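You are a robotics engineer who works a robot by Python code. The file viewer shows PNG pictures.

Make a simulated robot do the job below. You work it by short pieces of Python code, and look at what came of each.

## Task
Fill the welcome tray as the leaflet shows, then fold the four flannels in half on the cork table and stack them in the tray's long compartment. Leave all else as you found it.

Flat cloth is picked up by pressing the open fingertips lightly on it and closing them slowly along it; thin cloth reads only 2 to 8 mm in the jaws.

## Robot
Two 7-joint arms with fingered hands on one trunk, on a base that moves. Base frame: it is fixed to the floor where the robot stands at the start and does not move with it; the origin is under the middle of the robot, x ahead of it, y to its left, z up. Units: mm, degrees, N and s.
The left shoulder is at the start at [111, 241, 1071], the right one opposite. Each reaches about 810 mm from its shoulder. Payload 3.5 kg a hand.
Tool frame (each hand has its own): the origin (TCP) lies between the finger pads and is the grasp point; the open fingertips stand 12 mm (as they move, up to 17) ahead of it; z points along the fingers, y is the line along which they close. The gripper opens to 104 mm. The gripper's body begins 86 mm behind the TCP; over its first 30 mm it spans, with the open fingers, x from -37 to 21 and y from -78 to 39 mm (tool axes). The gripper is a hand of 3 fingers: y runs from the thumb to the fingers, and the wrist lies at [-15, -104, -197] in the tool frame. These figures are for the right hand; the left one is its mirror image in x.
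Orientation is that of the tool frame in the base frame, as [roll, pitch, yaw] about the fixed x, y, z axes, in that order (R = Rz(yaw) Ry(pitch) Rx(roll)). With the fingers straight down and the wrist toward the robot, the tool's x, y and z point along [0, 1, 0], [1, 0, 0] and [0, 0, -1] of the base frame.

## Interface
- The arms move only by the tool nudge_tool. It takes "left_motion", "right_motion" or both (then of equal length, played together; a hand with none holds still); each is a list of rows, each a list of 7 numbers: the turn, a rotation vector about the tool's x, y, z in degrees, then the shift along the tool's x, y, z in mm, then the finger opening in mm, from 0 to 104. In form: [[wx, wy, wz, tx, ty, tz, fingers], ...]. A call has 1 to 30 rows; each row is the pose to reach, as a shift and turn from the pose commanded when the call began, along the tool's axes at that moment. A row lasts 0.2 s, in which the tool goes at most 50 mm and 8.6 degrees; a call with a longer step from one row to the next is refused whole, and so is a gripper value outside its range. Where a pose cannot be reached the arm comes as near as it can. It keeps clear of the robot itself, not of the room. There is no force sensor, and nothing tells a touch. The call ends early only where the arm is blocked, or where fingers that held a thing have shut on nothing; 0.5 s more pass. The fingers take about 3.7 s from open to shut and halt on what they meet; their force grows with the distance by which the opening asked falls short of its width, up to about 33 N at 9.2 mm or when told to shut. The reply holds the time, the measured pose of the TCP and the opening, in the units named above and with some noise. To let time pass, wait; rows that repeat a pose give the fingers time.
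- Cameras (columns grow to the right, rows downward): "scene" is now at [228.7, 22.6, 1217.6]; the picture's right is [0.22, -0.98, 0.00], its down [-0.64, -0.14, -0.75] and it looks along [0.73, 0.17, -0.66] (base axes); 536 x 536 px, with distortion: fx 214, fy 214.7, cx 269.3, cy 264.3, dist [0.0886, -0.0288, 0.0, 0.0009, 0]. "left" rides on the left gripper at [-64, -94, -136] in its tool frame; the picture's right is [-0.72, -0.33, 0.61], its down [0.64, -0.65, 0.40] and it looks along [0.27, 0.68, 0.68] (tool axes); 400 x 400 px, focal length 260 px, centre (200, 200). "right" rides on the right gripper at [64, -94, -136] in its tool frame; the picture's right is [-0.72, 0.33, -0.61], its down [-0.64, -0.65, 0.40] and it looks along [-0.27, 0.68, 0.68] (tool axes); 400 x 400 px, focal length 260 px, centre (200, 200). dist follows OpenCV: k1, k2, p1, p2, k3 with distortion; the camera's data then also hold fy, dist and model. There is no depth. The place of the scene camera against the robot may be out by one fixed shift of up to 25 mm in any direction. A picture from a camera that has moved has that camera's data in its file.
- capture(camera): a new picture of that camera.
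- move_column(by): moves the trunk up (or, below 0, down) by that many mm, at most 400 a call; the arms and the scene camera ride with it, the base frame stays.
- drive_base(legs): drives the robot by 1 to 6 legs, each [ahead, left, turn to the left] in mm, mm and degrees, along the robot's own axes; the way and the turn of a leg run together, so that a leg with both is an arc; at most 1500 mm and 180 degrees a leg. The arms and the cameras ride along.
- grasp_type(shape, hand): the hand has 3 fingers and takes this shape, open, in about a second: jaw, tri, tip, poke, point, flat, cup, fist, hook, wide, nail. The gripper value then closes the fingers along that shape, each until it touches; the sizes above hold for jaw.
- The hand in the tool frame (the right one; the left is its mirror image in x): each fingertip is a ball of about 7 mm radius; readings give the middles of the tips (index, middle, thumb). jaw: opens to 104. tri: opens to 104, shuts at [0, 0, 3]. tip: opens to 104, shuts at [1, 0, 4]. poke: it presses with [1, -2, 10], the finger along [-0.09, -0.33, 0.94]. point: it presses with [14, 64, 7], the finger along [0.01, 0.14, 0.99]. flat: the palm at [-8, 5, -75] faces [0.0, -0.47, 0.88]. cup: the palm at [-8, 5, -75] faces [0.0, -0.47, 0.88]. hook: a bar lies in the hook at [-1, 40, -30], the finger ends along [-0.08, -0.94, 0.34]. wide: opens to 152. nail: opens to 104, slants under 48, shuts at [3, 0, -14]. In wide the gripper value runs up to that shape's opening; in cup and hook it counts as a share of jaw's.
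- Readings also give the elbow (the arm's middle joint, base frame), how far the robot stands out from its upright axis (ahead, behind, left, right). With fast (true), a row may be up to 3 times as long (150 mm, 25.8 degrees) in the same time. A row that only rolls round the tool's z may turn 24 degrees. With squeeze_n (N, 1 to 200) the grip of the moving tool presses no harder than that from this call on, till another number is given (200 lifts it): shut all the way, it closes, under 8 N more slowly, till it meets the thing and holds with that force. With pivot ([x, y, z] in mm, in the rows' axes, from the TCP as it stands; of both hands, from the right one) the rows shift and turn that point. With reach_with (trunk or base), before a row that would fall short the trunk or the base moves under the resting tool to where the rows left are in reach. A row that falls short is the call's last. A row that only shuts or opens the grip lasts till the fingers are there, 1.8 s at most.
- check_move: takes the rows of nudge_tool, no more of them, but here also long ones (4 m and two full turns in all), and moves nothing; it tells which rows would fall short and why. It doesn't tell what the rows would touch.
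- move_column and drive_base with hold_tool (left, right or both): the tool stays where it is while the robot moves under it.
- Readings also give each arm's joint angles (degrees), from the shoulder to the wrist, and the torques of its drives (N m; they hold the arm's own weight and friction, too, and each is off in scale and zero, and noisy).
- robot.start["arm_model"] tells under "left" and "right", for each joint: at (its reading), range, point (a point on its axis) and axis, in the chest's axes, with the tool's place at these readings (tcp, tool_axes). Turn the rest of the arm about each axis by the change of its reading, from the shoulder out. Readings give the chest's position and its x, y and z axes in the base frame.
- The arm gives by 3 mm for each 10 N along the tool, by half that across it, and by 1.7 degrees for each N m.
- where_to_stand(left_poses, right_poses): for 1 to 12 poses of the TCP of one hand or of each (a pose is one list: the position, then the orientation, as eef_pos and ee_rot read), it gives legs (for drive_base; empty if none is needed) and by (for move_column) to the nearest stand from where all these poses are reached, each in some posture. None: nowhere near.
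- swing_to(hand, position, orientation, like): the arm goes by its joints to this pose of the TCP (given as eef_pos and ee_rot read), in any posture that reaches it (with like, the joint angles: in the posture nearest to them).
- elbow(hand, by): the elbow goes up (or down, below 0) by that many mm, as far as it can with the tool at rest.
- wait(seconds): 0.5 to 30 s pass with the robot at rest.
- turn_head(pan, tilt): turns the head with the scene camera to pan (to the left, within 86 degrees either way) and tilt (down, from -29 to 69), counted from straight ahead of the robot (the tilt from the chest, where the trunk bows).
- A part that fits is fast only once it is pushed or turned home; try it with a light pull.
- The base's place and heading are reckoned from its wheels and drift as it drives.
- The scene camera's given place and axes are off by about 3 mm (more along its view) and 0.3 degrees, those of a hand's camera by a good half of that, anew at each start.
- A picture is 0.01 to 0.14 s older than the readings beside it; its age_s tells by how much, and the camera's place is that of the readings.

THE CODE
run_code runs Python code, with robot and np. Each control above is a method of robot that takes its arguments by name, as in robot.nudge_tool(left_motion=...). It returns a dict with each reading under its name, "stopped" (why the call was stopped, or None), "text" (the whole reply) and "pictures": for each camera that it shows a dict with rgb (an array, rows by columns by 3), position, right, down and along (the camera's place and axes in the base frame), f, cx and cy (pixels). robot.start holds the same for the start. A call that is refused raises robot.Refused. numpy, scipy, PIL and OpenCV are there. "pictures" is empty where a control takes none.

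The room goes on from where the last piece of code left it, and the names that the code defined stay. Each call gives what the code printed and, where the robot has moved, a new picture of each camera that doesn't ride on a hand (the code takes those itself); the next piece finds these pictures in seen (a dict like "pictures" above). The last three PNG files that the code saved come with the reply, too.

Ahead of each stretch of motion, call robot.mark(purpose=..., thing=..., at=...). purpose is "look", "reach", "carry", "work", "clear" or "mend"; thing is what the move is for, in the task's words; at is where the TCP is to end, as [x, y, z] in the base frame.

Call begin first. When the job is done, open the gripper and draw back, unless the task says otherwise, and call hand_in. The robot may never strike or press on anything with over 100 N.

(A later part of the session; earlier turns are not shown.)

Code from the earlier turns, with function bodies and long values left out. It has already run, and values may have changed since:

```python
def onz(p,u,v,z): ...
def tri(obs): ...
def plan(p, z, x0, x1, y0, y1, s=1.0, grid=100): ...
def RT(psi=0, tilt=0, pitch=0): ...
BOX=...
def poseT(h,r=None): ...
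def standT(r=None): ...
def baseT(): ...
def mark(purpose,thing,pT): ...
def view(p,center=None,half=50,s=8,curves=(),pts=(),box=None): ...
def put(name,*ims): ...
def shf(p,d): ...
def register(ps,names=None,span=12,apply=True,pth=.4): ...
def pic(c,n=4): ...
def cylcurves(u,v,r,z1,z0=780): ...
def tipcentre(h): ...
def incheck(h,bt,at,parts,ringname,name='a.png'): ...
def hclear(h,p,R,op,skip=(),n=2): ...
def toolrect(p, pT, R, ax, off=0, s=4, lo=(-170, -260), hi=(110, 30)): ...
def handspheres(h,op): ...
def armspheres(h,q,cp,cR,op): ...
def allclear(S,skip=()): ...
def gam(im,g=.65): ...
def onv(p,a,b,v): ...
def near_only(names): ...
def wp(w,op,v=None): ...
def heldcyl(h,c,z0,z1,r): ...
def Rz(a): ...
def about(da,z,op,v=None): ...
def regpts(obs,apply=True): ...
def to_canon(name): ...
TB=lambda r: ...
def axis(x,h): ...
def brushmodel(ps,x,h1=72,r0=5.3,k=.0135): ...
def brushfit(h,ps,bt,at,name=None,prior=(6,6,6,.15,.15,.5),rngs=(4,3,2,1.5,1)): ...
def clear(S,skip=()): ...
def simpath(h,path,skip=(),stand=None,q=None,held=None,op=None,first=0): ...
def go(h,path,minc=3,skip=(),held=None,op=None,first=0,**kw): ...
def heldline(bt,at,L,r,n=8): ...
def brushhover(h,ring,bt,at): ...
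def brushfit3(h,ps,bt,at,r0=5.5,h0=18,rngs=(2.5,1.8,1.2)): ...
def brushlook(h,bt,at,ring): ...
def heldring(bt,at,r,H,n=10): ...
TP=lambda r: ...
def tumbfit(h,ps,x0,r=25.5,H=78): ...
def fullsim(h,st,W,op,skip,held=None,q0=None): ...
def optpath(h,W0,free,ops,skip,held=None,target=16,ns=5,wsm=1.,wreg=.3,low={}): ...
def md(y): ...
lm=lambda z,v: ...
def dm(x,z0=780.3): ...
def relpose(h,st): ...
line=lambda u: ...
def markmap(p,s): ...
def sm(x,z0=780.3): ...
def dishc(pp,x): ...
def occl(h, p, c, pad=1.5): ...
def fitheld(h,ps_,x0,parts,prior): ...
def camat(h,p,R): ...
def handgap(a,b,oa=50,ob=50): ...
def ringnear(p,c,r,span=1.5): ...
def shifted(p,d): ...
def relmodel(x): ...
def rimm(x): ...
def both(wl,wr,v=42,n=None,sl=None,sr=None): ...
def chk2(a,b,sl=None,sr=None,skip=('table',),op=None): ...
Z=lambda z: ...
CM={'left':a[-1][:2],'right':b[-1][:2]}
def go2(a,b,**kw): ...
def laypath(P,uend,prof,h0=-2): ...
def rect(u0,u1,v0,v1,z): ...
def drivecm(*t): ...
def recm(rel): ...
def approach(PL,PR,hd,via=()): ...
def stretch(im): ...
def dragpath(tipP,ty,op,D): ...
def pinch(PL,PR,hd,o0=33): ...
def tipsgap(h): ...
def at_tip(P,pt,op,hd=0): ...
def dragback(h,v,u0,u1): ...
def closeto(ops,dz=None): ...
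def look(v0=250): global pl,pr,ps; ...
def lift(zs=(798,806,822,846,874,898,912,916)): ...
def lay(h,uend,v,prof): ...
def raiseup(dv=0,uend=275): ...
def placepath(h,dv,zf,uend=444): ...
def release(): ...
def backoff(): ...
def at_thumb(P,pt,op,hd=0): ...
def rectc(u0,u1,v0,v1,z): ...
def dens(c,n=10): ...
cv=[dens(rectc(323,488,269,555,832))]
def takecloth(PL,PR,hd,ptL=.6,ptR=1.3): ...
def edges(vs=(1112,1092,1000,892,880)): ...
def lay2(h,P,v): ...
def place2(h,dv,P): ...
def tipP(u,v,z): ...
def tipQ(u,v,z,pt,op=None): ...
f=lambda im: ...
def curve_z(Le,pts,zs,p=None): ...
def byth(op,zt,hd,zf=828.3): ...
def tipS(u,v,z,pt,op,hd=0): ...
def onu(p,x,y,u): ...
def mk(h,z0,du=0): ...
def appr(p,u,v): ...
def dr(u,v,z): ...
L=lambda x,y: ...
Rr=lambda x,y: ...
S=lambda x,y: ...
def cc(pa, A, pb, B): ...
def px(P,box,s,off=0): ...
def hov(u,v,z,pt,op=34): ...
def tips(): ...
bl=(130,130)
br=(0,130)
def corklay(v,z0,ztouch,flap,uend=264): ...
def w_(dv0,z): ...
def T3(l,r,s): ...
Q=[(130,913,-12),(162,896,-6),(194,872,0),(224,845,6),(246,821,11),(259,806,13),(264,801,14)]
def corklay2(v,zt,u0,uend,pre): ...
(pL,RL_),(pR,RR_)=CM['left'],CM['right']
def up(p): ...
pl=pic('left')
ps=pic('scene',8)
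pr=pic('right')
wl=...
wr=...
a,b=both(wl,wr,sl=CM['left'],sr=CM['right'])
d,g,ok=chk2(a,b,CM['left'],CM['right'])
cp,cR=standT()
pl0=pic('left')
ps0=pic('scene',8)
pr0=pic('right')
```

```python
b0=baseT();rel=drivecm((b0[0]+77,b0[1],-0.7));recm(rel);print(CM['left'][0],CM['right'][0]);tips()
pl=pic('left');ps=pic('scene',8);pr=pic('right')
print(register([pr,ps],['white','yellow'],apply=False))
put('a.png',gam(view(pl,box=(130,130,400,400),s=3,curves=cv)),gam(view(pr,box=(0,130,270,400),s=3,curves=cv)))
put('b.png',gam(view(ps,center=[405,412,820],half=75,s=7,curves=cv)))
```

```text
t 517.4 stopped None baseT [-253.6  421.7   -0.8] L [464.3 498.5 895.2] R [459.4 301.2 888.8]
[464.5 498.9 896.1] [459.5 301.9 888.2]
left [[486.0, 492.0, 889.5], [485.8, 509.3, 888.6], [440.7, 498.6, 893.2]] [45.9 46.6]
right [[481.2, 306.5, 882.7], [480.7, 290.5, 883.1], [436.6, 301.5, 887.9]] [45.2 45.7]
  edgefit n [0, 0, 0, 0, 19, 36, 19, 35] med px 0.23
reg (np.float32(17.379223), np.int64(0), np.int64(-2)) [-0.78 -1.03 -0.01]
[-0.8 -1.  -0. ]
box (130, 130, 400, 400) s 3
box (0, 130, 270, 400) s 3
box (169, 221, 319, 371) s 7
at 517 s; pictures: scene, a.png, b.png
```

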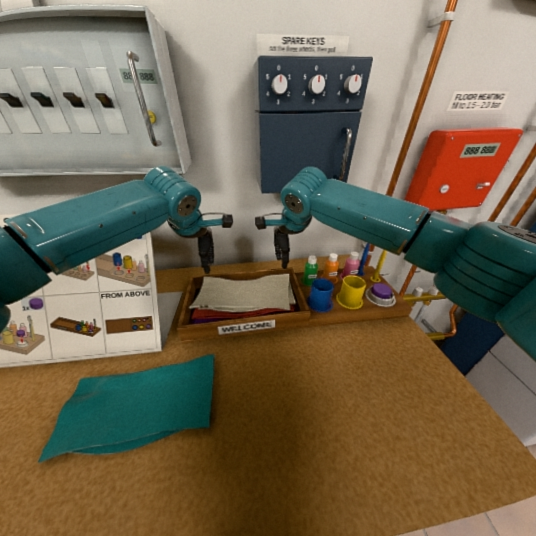

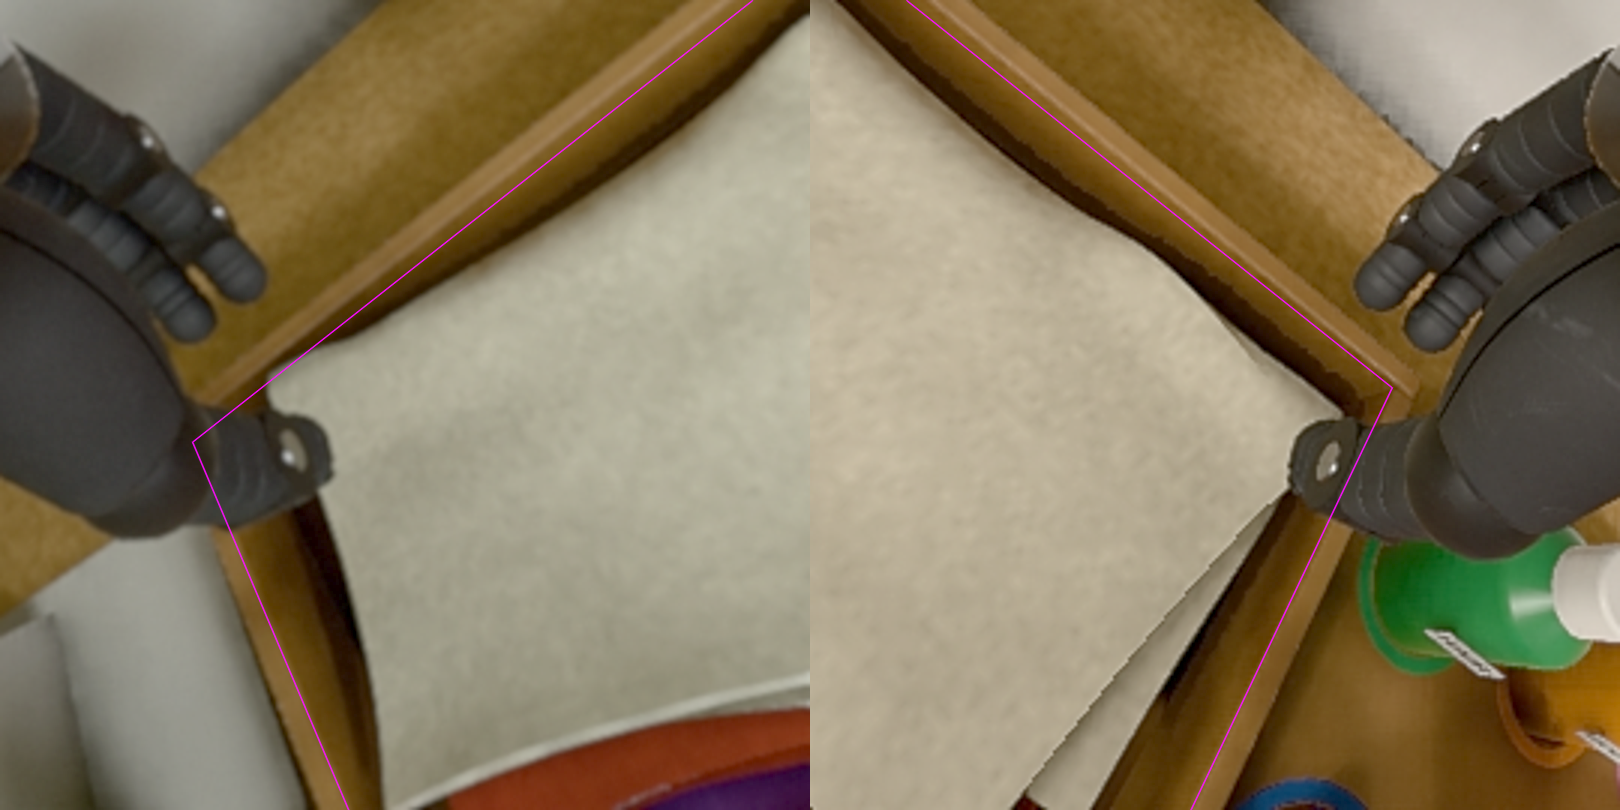

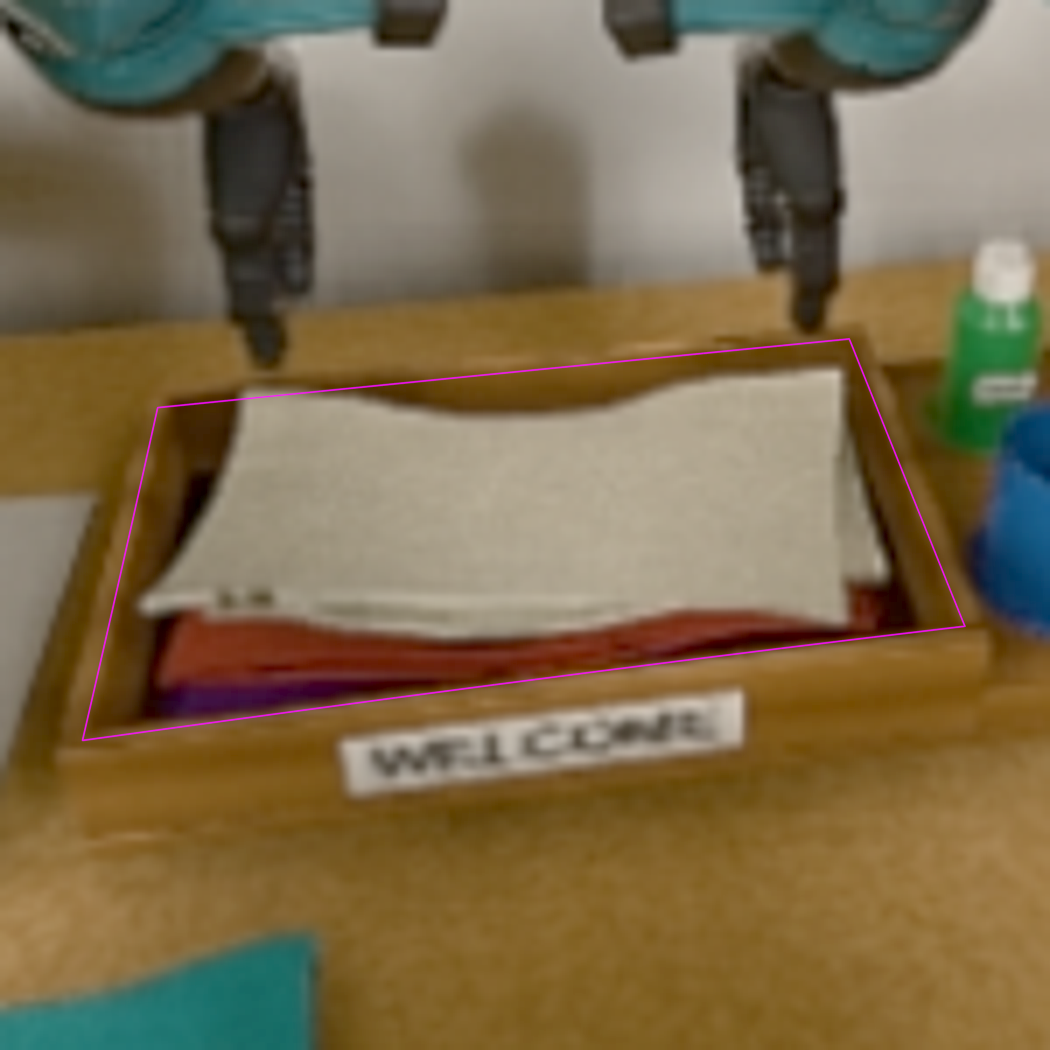

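```python
print('fold L');cc(pl,px([(272,376),(305,353),(350,337),(420,295),(520,238),(620,173),(720,98)],bl,3),pl0,px([(205,187),(260,150),(320,116),(380,80),(430,43),(480,5)],bl,3))
print('fold R');cc(pr,px([(1340,410),(1300,380),(1260,350),(1220,310),(1180,272),(1140,243),(1060,195),(960,115)],br,3,810),pr0,px([(1400,205),(1370,175),(1330,140),(1290,103),(1240,73),(1200,40),(1160,2)],br,3,810))
print('wall L');cc(pl,px([(300,349),(400,270),(500,190),(600,110)],bl,3),pl0,px([(195,180),(250,133),(320,73),(398,3)],bl,3))
print('wall R');cc(pr,px([(1385,370),(1300,302),(1200,222),(1100,142)],br,3,810),pr0,px([(1445,190),(1400,148),(1320,74),(1243,3)],br,3,810))
print(tri([(pl,*px([(270,378)],bl,3)[0]),(ps,*px([(245,390)],(169,221),7)[0])]),tri([(pr,*px([(1345,415)],br,3,810)[0]),(ps,*px([(843,368)],(169,221),7)[0])]))
put('a.png',gam(view(pl,box=(190,190,310,290),s=7,curves=cv)),gam(view(pr,box=(100,185,220,285),s=7,curves=cv)))
put('b.png',gam(view(pl0,box=(180,130,300,230),s=7,curves=cv)),gam(view(pr0,box=(110,130,230,230),s=7,curves=cv)))
```

```text
fold L
[483.7 512.9 839.8] err 3.7 t 0.0
[488.7 507.2 830.9] err 0.0 t 0.2
[480.6 490.7 837.2] err 0.0 t 0.8
[481.5 468.5 829.1] err 0.0 t 1.8
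[480.  437.1 821.7] err 0.0 t 3.2
[478.1 405.9 820.1] err 0.0 t 4.7
[459.6 395.3 851. ] err 11.2 t 5.0
fold R
[461.3 296.2 847.1] err 8.3 t 0.0
[473.4 296.4 827.4] err 1.6 t 0.0
[473.1 310.1 828.2] err 0.0 t 0.8
[478.2 325.  822.2] err 0.1 t 1.7
[482.1 340.3 817.7] err 0.1 t 2.5
[482.5 354.2 815.9] err 0.0 t 3.3
[480.3 379.4 813.5] err 0.0 t 4.6
[476.2 406.1 821.3] err 4.4 t 6.0
wall L
[484.9 504.1 842.4] err 0.0 t 0.2
[486.6 467.4 838.8] err 0.0 t 1.5
[488.  432.5 836.6] err 0.1 t 2.6
[474.7 412.7 856.1] err 9.2 t 3.0
wall R
[483.6 284.7 841.2] err 6.2 t 0.0
[494.8 306.6 825.5] err 0.0 t 0.9
[494.4 345.4 826.2] err 0.0 t 1.9
[494.1 380.7 826.6] err 0.0 t 2.9
(array([486.4, 519.5, 837.3]), [0.7, 0.7]) (array([473.9, 275.8, 827.3]), [1.0, 1.0])
box (190, 190, 310, 290) s 7
box (100, 185, 220, 285) s 7
box (180, 130, 300, 230) s 7
box (110, 130, 230, 230) s 7
at 517 s; pictures: a.png, b.png
```

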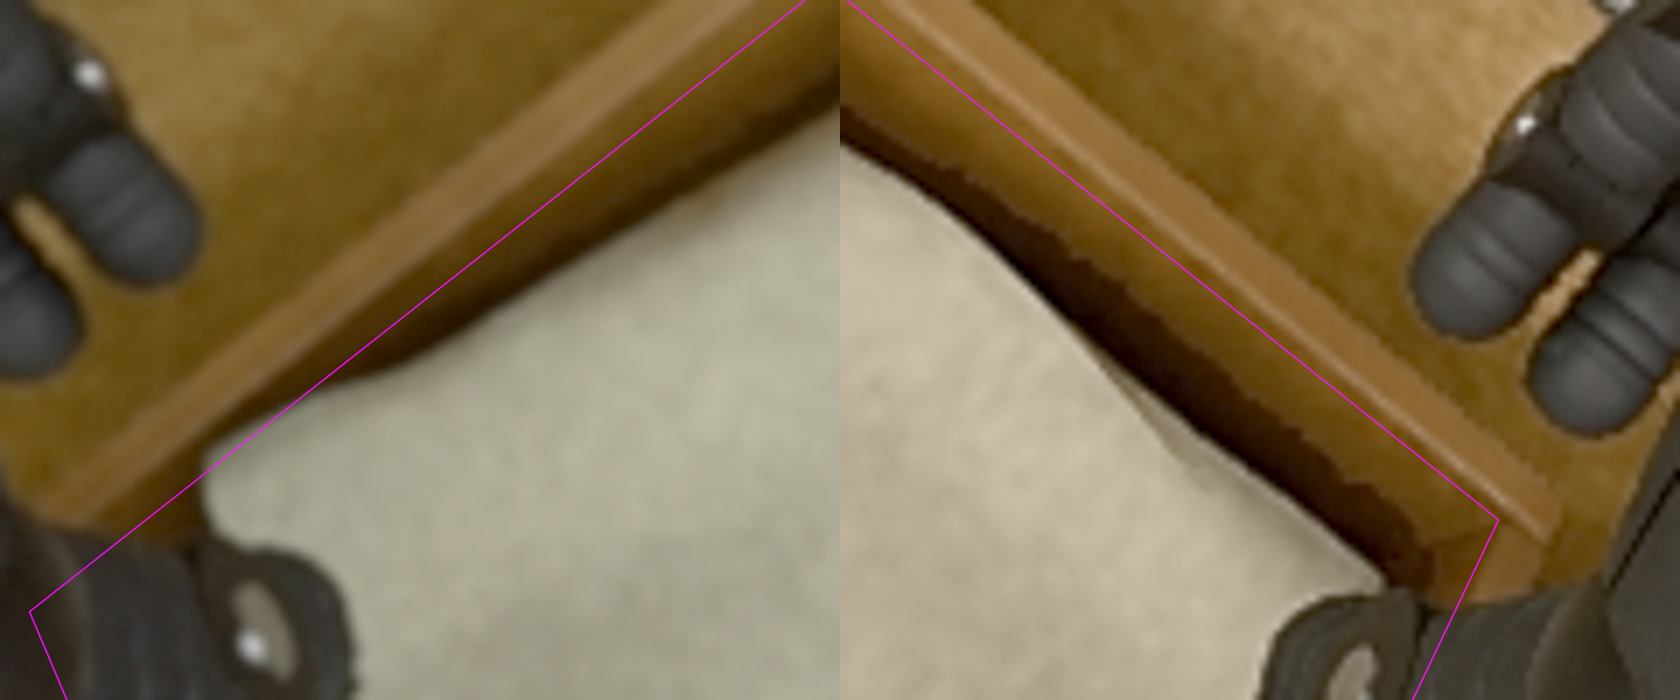

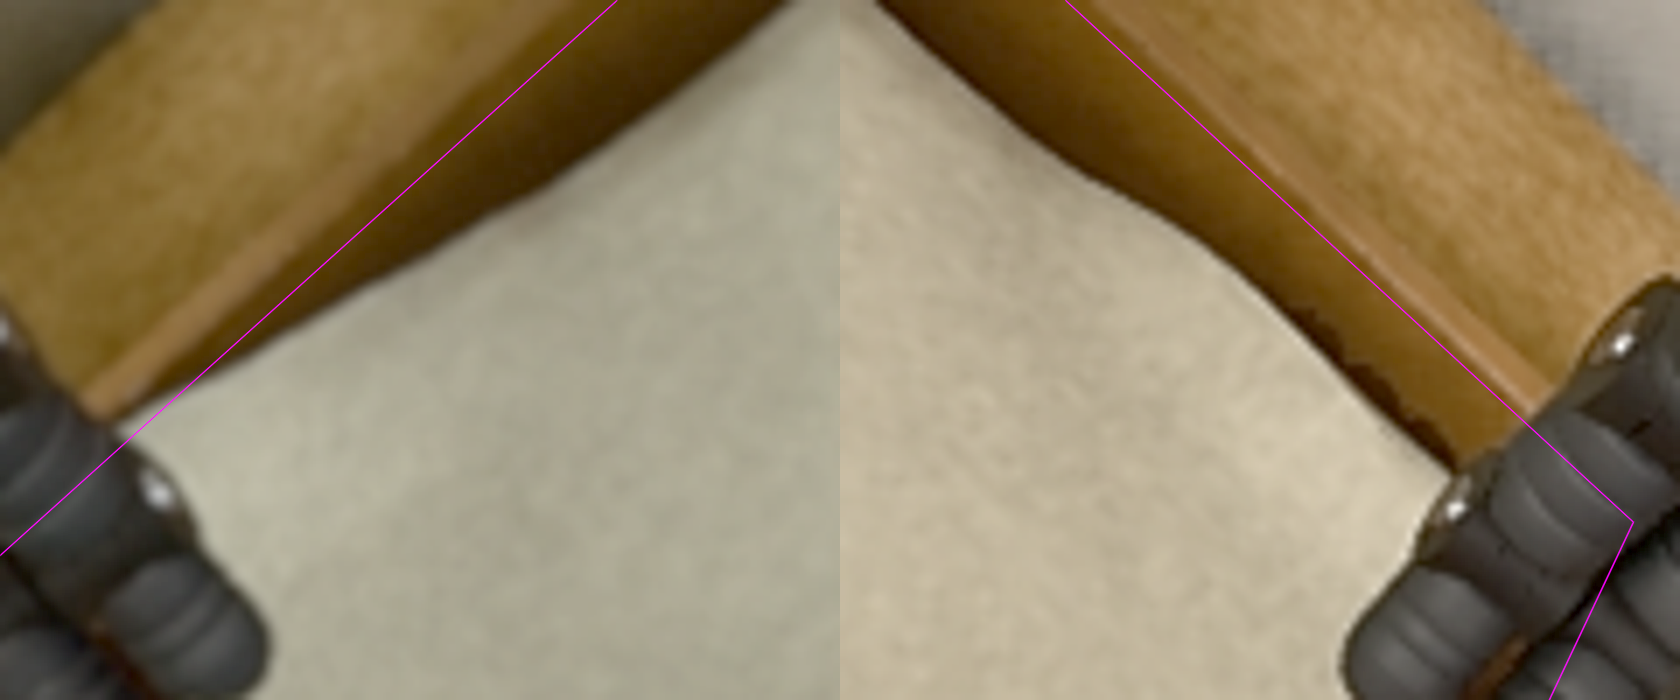

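```python
print([onz(pl,*px([q],(190,190),7)[0],832).round(1) for q in ((220,420),(500,200),(750,5))],[onz(pr,*px([q],(100,185),7,840)[0],832).round(1) for q in ((1535,530),(1200,245),(900,15))])
BOX['wback']=([491,262,780],[501,563,832.5])
a=[at_tip([u,501,z],pt,o) for u,z,pt,o in ((489,878,-3,29),(493,862,0,28),(494,849,1,28),(494,843,1,28),(494,841.5,1,28))]
b=[at_tip([u,300,z],pt,o) for u,z,pt,o in ((481,870,-5,30),(481,852,-4,30),(481,837,-3,30),(481,829,-3,30),(481,826,-3,30))]
d,g,ok=chk2(a,b,CM['left'],CM['right']);print(d,g,ok);assert ok and d>0.3 and g>3
go2(a,b);tips()
pl=pic('left');ps=pic('scene',8);pr=pic('right')
put('a.png',gam(view(pl,box=(140,170,320,350),s=4.5)),gam(view(pr,box=(80,170,260,350),s=4.5)))
put('b.png',gam(view(ps,center=[405,412,820],half=75,s=7,curves=cv)))
```

```text
[array([492.8, 516.8, 832. ]), array([492.4, 469.1, 832. ]), array([492. , 430.8, 832. ])] [array([490.2, 263.5, 832. ]), array([492. , 322.8, 832. ]), array([490.8, 368.2, 832. ])]
 sim left rows 5 ikerr 0.0 margin 36 q [ 98.  14. -84.  62.  52. -66.  54.] [('wback', 2, (4, 0)), ('wleft', 35, (4, 9)), ('tfloor', 41, (4, 18)), ('leaflet', 44, (4, 35))]
 sim right rows 5 ikerr 0.0 margin 39 q [ 95.  17. -80.  62.  54. -68.  48.] [('wback', -3, (4, 1)), ('wright', 11, (4, 10)), ('trayblock', 21, (4, 9)), ('tfloor', 26, (4, 0))]
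 gap 31 every row is in reach
-2.5840166219747402 31.0586227357406 True
Traceback (most recent call last):
  File "code282", line 6, in <module>
    d,g,ok=chk2(a,b,CM['left'],CM['right']);print(d,g,ok);assert ok and d>0.3 and g>3
                                                                 ^^^^^^^^^^^^^^^^^^^^
AssertionError
at 517 s; pictures: scene
```

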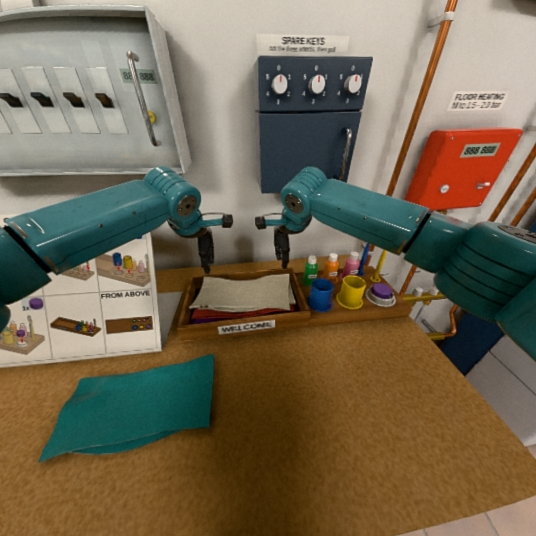

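```python
print(handspheres('right',30)[:5].round(1))
b=[at_tip([u,300,z],pt,o) for u,z,pt,o in ((481,870,-5,30),(482,852,-3,30),(482,839,-2,30),(480.5,831.5,-2,30),(479.3,827.5,-2,30))]
d,g,ok=chk2(a,b,CM['left'],CM['right']);print(d,g,ok);assert ok and d>-0.5 and g>3
go2(a,b);tips()
pl=pic('left');ps=pic('scene',8);pr=pic('right')
put('a.png',gam(view(pl,box=(140,170,320,350),s=4.5)),gam(view(pr,box=(80,170,260,350),s=4.5)))
put('b.png',gam(view(ps,center=[405,412,820],half=75,s=7,curves=cv)))
```

```text
[[  6.3  22.    4.    7.5]
 [  6.3  26.5  -2.5   7.8]
 [  6.3  31.   -9.    8. ]
 [  6.6  35.6 -21.    9.8]
 [  6.9  40.1 -33.   11.5]]
 sim left rows 5 ikerr 0.0 margin 36 q [ 98.  14. -84.  62.  52. -66.  54.] [('wback', 2, (4, 0)), ('wleft', 35, (4, 9)), ('tfloor', 41, (4, 18)), ('leaflet', 44, (4, 35))]
 sim right rows 5 ikerr 0.0 margin 39 q [ 95.  18. -81.  65.  53. -68.  50.] [('wback', -1, (4, 1)), ('wright', 11, (4, 10)), ('trayblock', 21, (4, 9)), ('tfloor', 28, (4, 0))]
 gap 31 every row is in reach
-0.6467608753604681 31.173758202874353 True
Traceback (most recent call last):
  File "code283", line 4, in <module>
    d,g,ok=chk2(a,b,CM['left'],CM['right']);print(d,g,ok);assert ok and d>-0.5 and g>3
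                                                                 ^^^^^^^^^^^^^^^^^^^^^
AssertionError
at 517 s; pictures: scene
```

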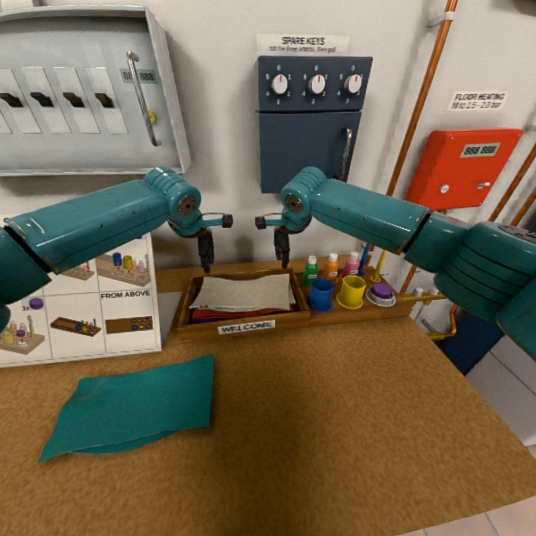

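```python
b=[at_tip([u,300,z],pt,o) for u,z,pt,o in ((481,870,-4,30),(482,852,-2,30),(482,839,0,30),(480.3,831.5,0,30),(478.5,827.5,0,30))]
d,g,ok=chk2(a,b,CM['left'],CM['right']);print(d,g,ok);assert ok and d>0 and g>3
go2(a,b);tips()
pl=pic('left');ps=pic('scene',8);pr=pic('right')
put('a.png',gam(view(pl,box=(140,170,320,350),s=4.5)),gam(view(pr,box=(80,170,260,350),s=4.5)))
put('b.png',gam(view(ps,center=[405,412,820],half=75,s=7,curves=cv)))
```

```text
sim left rows 5 ikerr 0.0 margin 36 q [ 98.  14. -84.  62.  52. -66.  54.] [('wback', 2, (4, 0)), ('wleft', 35, (4, 9)), ('tfloor', 41, (4, 18)), ('leaflet', 44, (4, 35))]
 sim right rows 5 ikerr 0.0 margin 40 q [ 94.  19. -81.  68.  50. -67.  52.] [('wback', 0, (4, 1)), ('wright', 11, (4, 10)), ('trayblock', 21, (4, 9)), ('tfloor', 28, (4, 0))]
 gap 31 every row is in reach
0.38941029804985305 31.472235638335363 True
t 518.8 left stopped None T [473.  500.8 846.8] open 26.8 q [98.5, 14.4, -85.7, 61.4, 53.9, -64.9, 54.3] chest [-164.8  420.7 1080.2] ('err', array([ 0.1, -0.2,  1.7]), np.float64(0.41))
t 518.8 right stopped None T [457.1 299.8 837.4] open 30.4 q [94.2, 19.8, -80.3, 68.4, 50.1, -67.2, 52.1] chest [-164.8  420.7 1080.2] ('err', array([ 0.6, -0.2,  5.9]), np.float64(0.62))
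left [[494.9, 494.1, 843.5], [494.2, 511.6, 843.0], [449.7, 500.8, 842.3]] [45.8 45.8]
right [[479.4, 305.0, 833.5], [477.2, 289.0, 834.8], [434.5, 300.0, 834.2]] [45.2 44.1]
box (140, 170, 320, 350) s 4.5
box (80, 170, 260, 350) s 4.5
box (169, 221, 319, 371) s 7
at 519 s; pictures: scene, a.png, b.png
```

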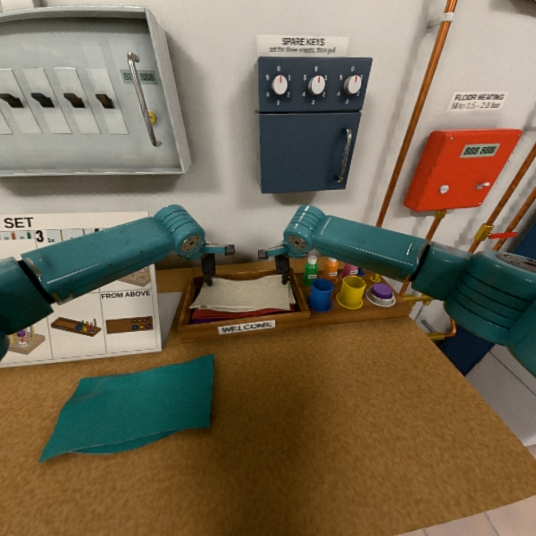

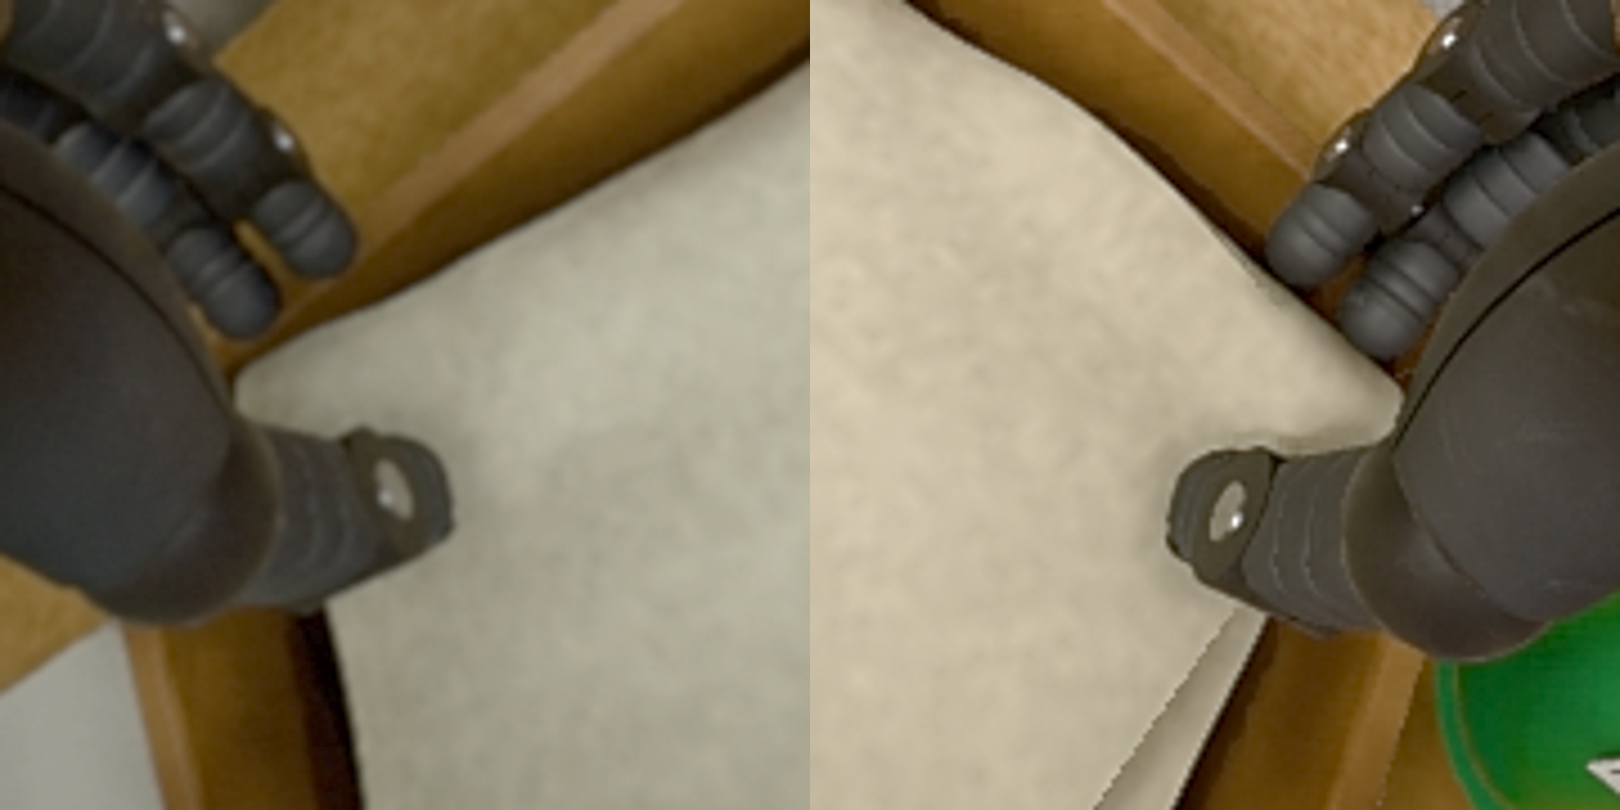

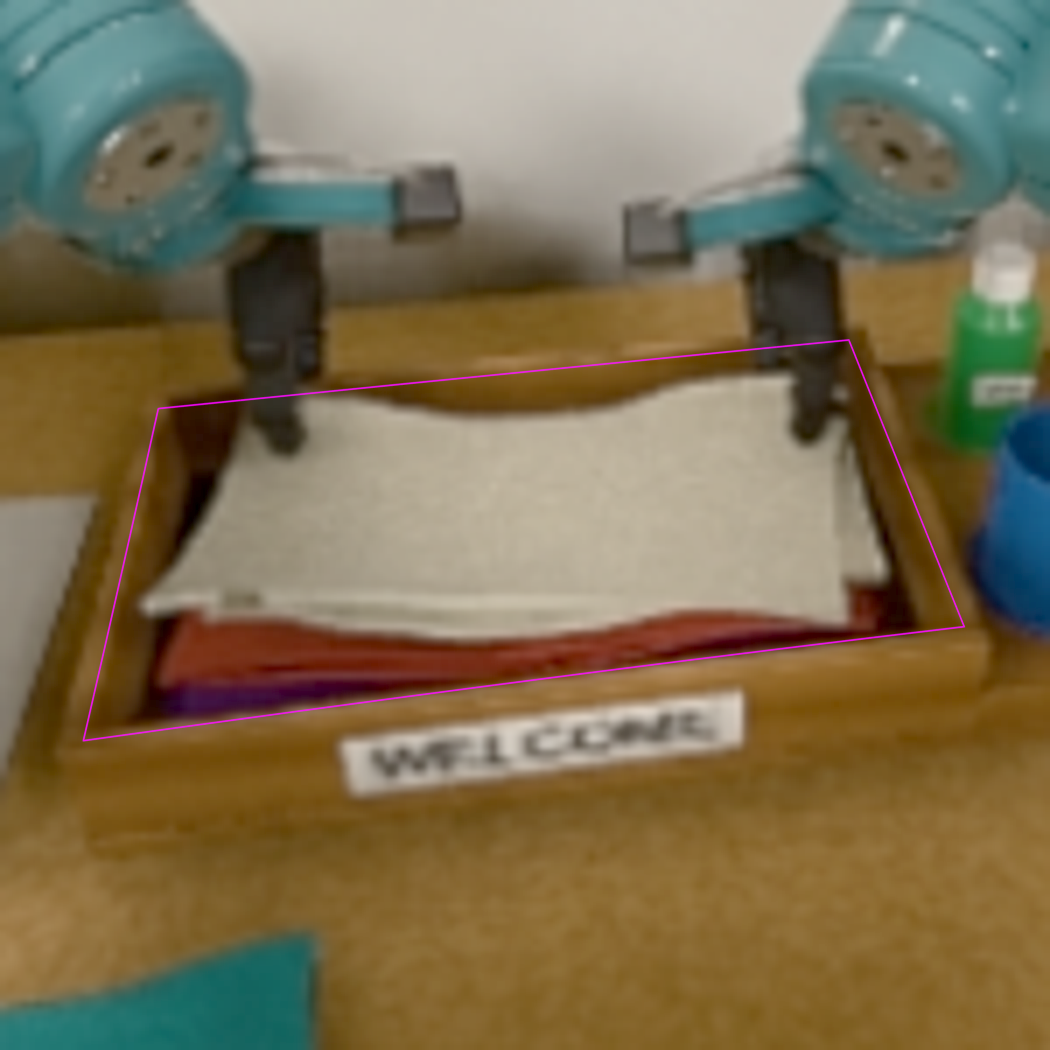

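```python
a=[at_thumb([u,501,z],pt,o) for u,z,pt,o in ((451,844,-2,28),(451,844.3,-5,25),(451,844.3,-9,22),(451,844.3,-12,18.5),(451,844.3,-13,15),(451.5,844.3,-13,12))]
b=[at_thumb([u,300,z],pt,o) for u,z,pt,o in ((435.5,834.5,-3.5,30),(435.5,835.5,-8,30),(435.5,835.5,-10,26.5),(435.5,835.5,-11,22.5),(435.5,835.5,-10.5,18),(436,835.5,-9,13))]
for x in a+b: print((x[0]+x[1]@[0,x[2]/2+7,4]).round(1),end=' ')
d,g,ok=chk2(a,b,CM['left'],CM['right']);print(d,g,ok);assert ok and d>-1.5 and g>3
go2(a,b,squeeze_n=25);tips()
pl=pic('left');ps=pic('scene',8);pr=pic('right')
put('a.png',gam(view(pl,box=(140,170,320,350),s=4.5)),gam(view(pr,box=(80,170,260,350),s=4.5)))
put('b.png',gam(view(ps,center=[405,412,820],half=75,s=7,curves=cv)))
```

```text
[492.9 501.  841.3] [489.7 501.  839.7] [486.4 501.  837.5] [482.5 501.  836.4] [479.  501.  836.6] [476.6 501.  837.3] [479.3 300.  830.6] [478.9 300.  828.2] [475.2 300.  827.3] [471.1 300.  827.4] [466.7 300.  828.5] [462.5 300.  830.1]  sim left rows 6 ikerr 0.1 margin 26 q [100.   4. -80.  37.  66. -72.  36.] [('wback', -1, (2, 0)), ('wleft', 34, (3, 9)), ('tfloor', 36, (3, 0)), ('leaflet', 44, (1, 35))]
 sim right rows 6 ikerr 0.0 margin 35 q [ 96.  15. -79.  57.  60. -72.  43.] [('wback', -1, (1, 1)), ('wright', 11, (2, 10)), ('trayblock', 21, (2, 9)), ('tfloor', 27, (2, 0))]
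 gap 31 every row is in reach
-0.8509081147188482 31.387980251651896 True
t 521.3 left stopped None T [463.9 499.7 843.7] open 10.0 q [99.9, 4.5, -81.2, 39.1, 66.4, -72.0, 36.9] chest [-163.5  420.5 1079.9] ('err', array([-0.9, -1.3, -0.4]), np.float64(0.24))
t 521.3 right stopped None T [449.9 299.2 836.5] open 13.9 q [95.8, 15.0, -77.8, 57.3, 59.5, -72.4, 42.3] chest [-163.5  420.5 1079.9] ('err', array([ 0.1, -0.8,  0.3]), np.float64(0.48))
left [[475.2, 493.9, 836.5], [475.6, 510.7, 837.0], [450.3, 499.5, 843.7]] [26.5 28.5]
right [[464.7, 305.8, 830.3], [463.2, 288.5, 829.4], [435.0, 299.4, 836.2]] [30.9 31. ]
box (140, 170, 320, 350) s 4.5
box (80, 170, 260, 350) s 4.5
box (169, 221, 319, 371) s 7
at 521 s; pictures: scene, a.png, b.png
```

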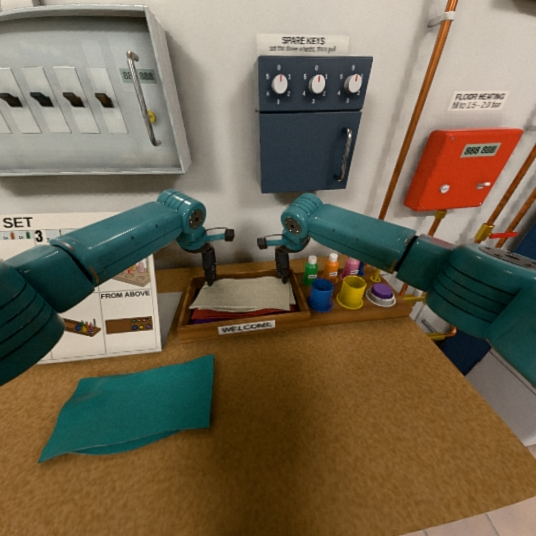

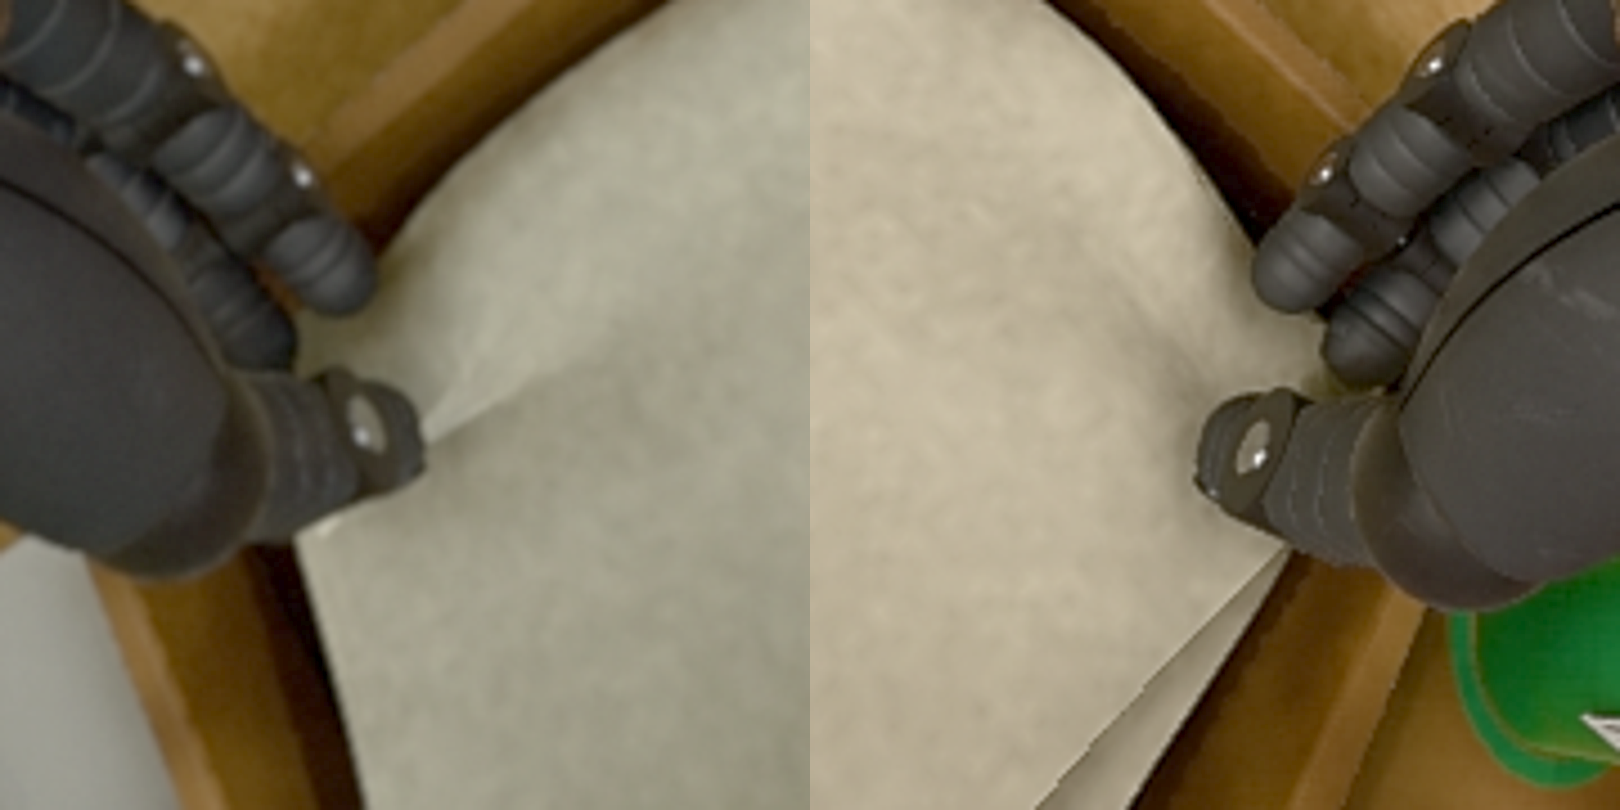

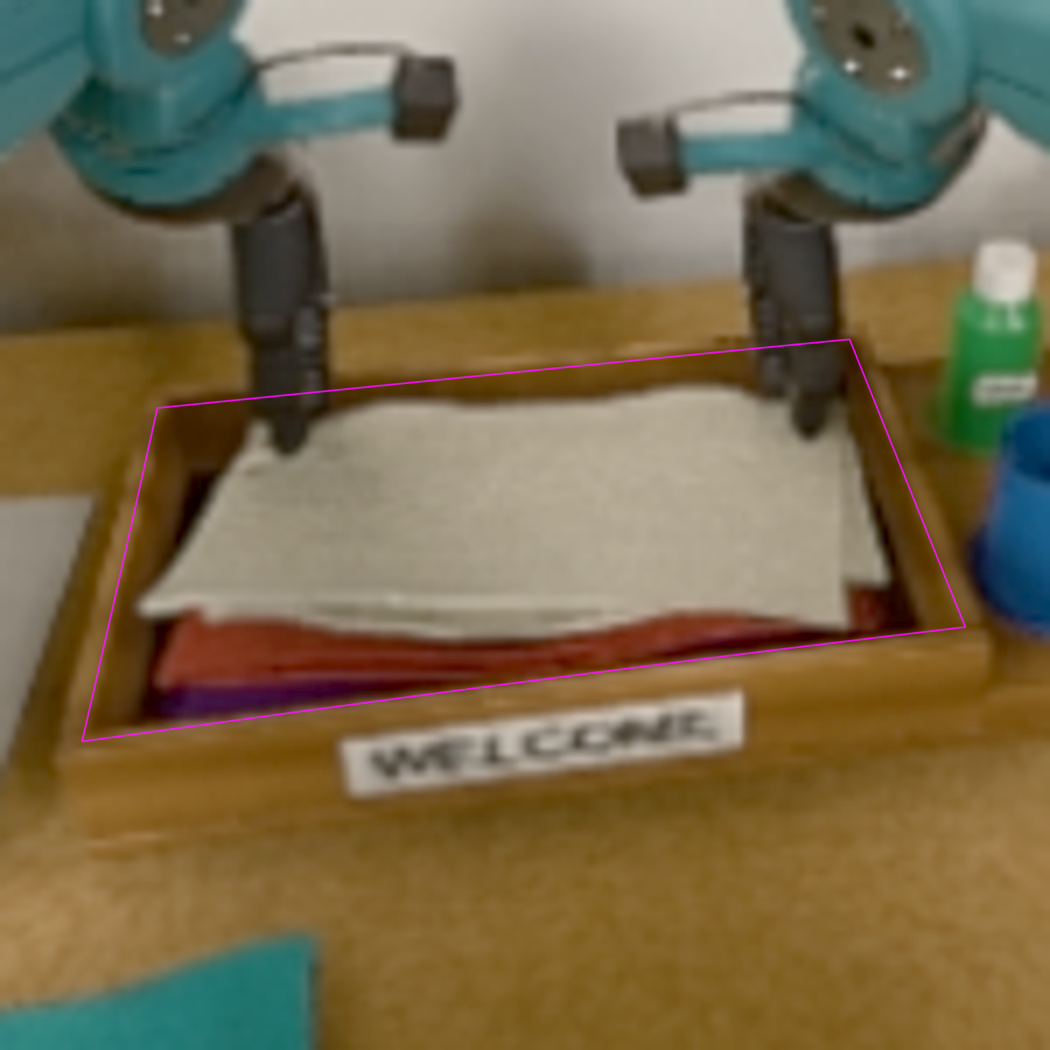

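```python
(pL,RL_),(pR,RR_)=CM['left'],CM['right']
a=[(pL+[du,0,dz],RL_,o) for du,dz,o in ((-1,-.7,8),(-2,-1,0),(-3,-1,0),(-3,-1,0))]
b=[(pR+[du,0,dz],RR_,o) for du,dz,o in ((-1,-1,9),(-2,-1.5,0),(-3,-1.5,0),(-3,-1.5,0))]
go2(a,b,squeeze_n=25);tips()
pl=pic('left');ps=pic('scene',8);pr=pic('right')
put('a.png',gam(view(pl,box=(140,170,320,350),s=4.5)),gam(view(pr,box=(80,170,260,350),s=4.5)))
put('b.png',gam(view(ps,center=[405,412,820],half=75,s=7,curves=cv)))
```

```text
t 522.7 left stopped stopped in row 4 (right hand): the held thing left the tool; the commanded pose is now the measured one T [461.1 500.6 841.9] open 4.3 q [99.7, 4.9, -81.2, 40.0, 66.4, -72.6, 37.3] chest [-163.5  420.6 1079.9] ('err', array([-0.7, -0.4, -1.2]), np.float64(0.31))
t 522.7 right stopped stopped in row 4 (right hand): the held thing left the tool; the commanded pose is now the measured one T [447.1 299.8 835.4] open 0.0 q [95.6, 15.5, -77.9, 58.6, 59.2, -72.6, 43.0] chest [-163.5  420.6 1079.9] ('err', array([ 0.4, -0.2,  0.7]), np.float64(0.48))
STOPPED stopped in row 4 (right hand): the held thing left the tool; the commanded pose is now the measured one
left [[469.1, 498.3, 837.0], [466.3, 511.9, 839.9], [462.2, 503.1, 842.8]] [10.2 10.1]
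right [[452.3, 306.3, 829.2], [448.0, 288.7, 830.3], [440.9, 300.3, 833.3]] [13.5 13.9]
box (140, 170, 320, 350) s 4.5
box (80, 170, 260, 350) s 4.5
box (169, 221, 319, 371) s 7
at 525 s; pictures: scene, a.png, b.png
```

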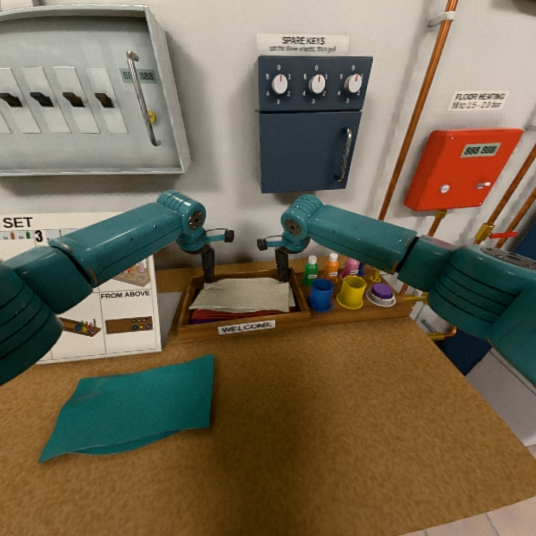

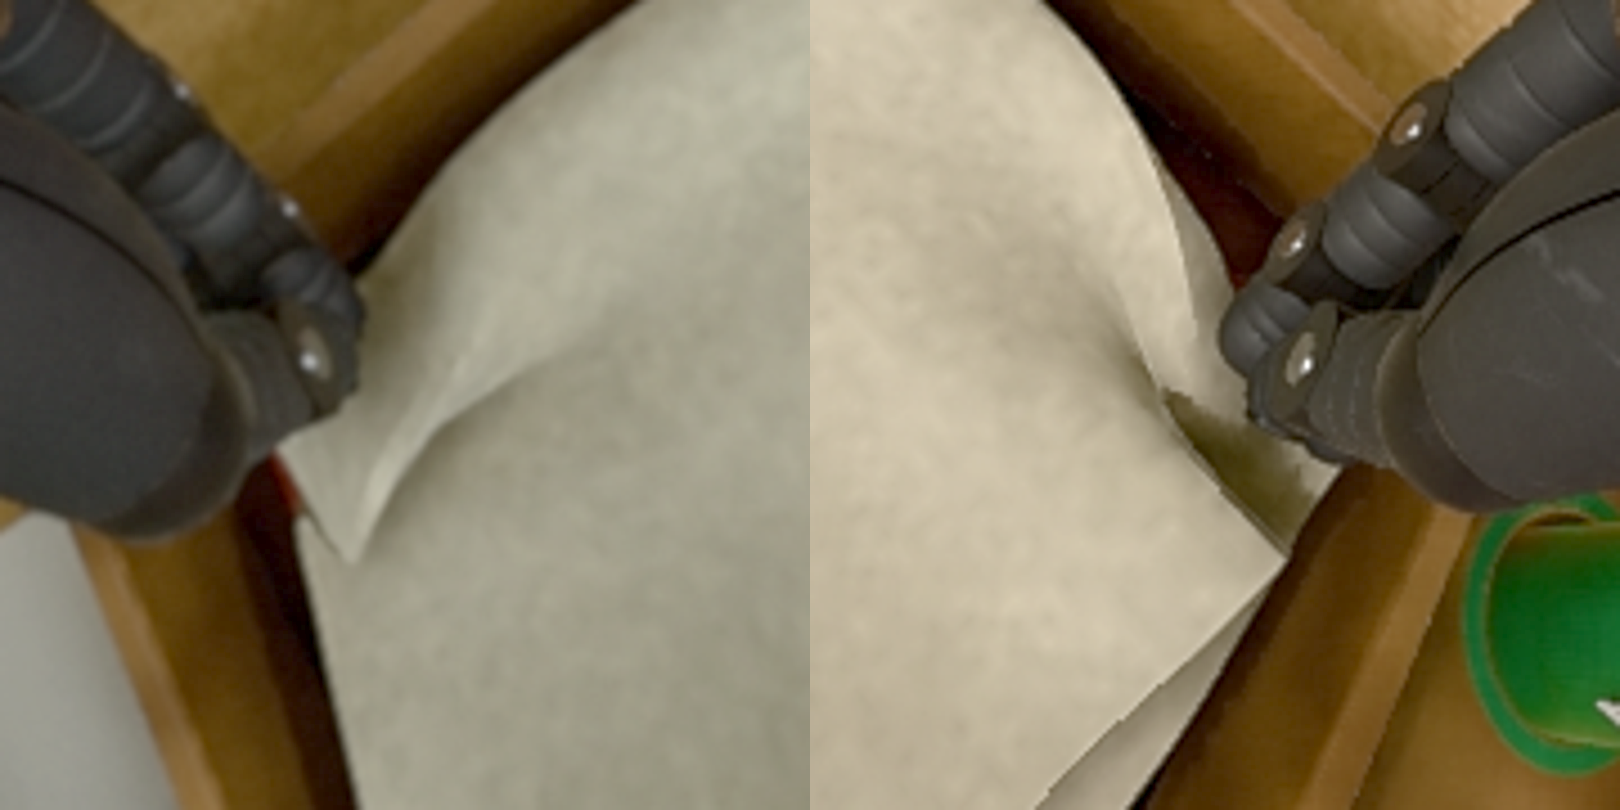

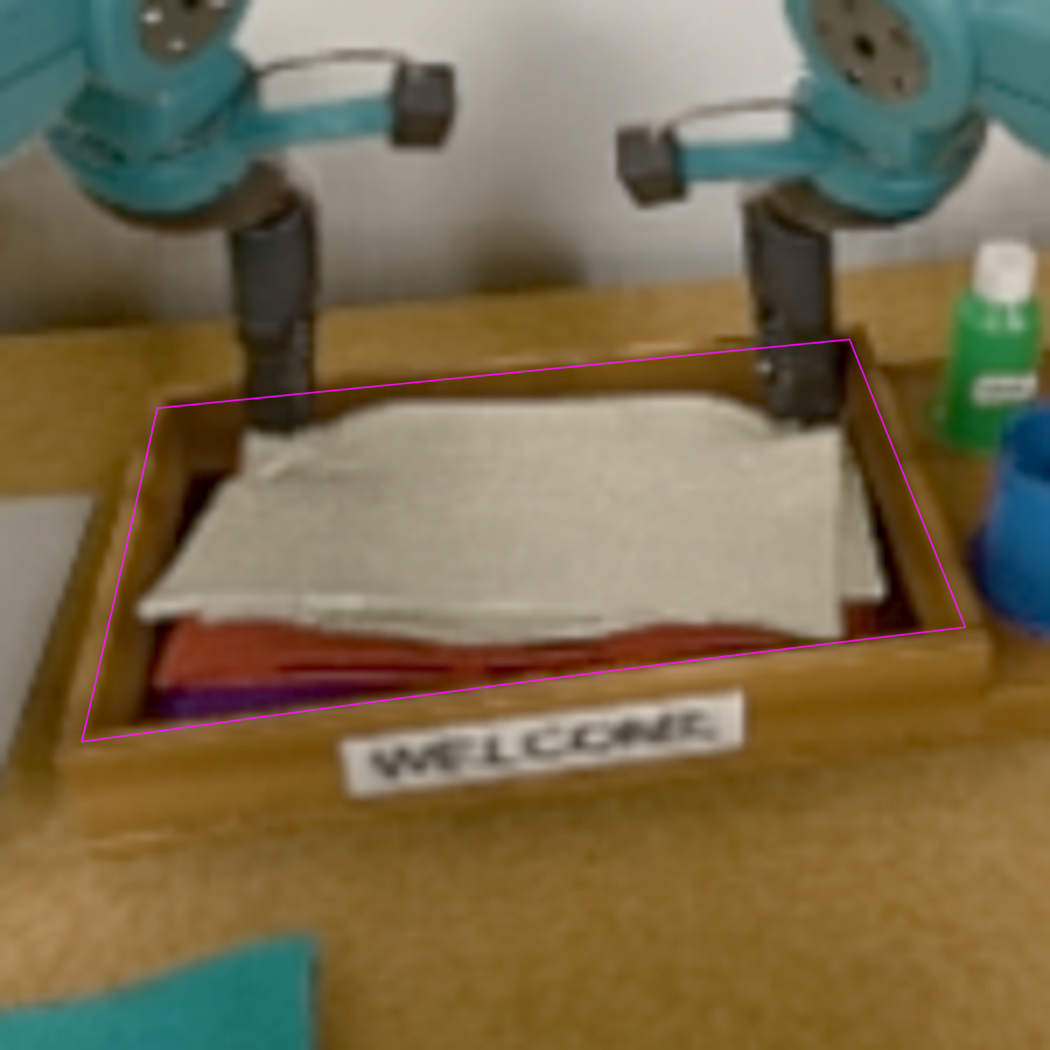

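```python
for h,dz in (('left',.8),('right',-.5)):
    p,R=poseT(h);CM[h]=(p+[0,0,dz],R)
put('a.png',gam(view(pl,box=(150,150,400,400),s=3.4),1),gam(view(pr,box=(0,150,250,400),s=3.4),1))
def stretchc(im,lo=90,hi=215): return np.clip((im.astype(float)-lo)/(hi-lo)*255,0,255).astype(np.uint8)
put('b.png',stretchc(view(ps,box=(185,265,235,320),s=15),40,190),stretchc(view(ps,box=(255,265,305,320),s=15),40,190))
print(pl['position'],pr['position'],ps['position'])
```

```text
box (150, 150, 400, 400) s 3.4
box (0, 150, 250, 400) s 3.4
box (185, 265, 235, 320) s 15
box (255, 265, 305, 320) s 15
[400.6 437.5 996.1] [376.7 362.2 983.4] [ -13.2  411.6 1217.1]
at 525 s; pictures: a.png, b.png
```

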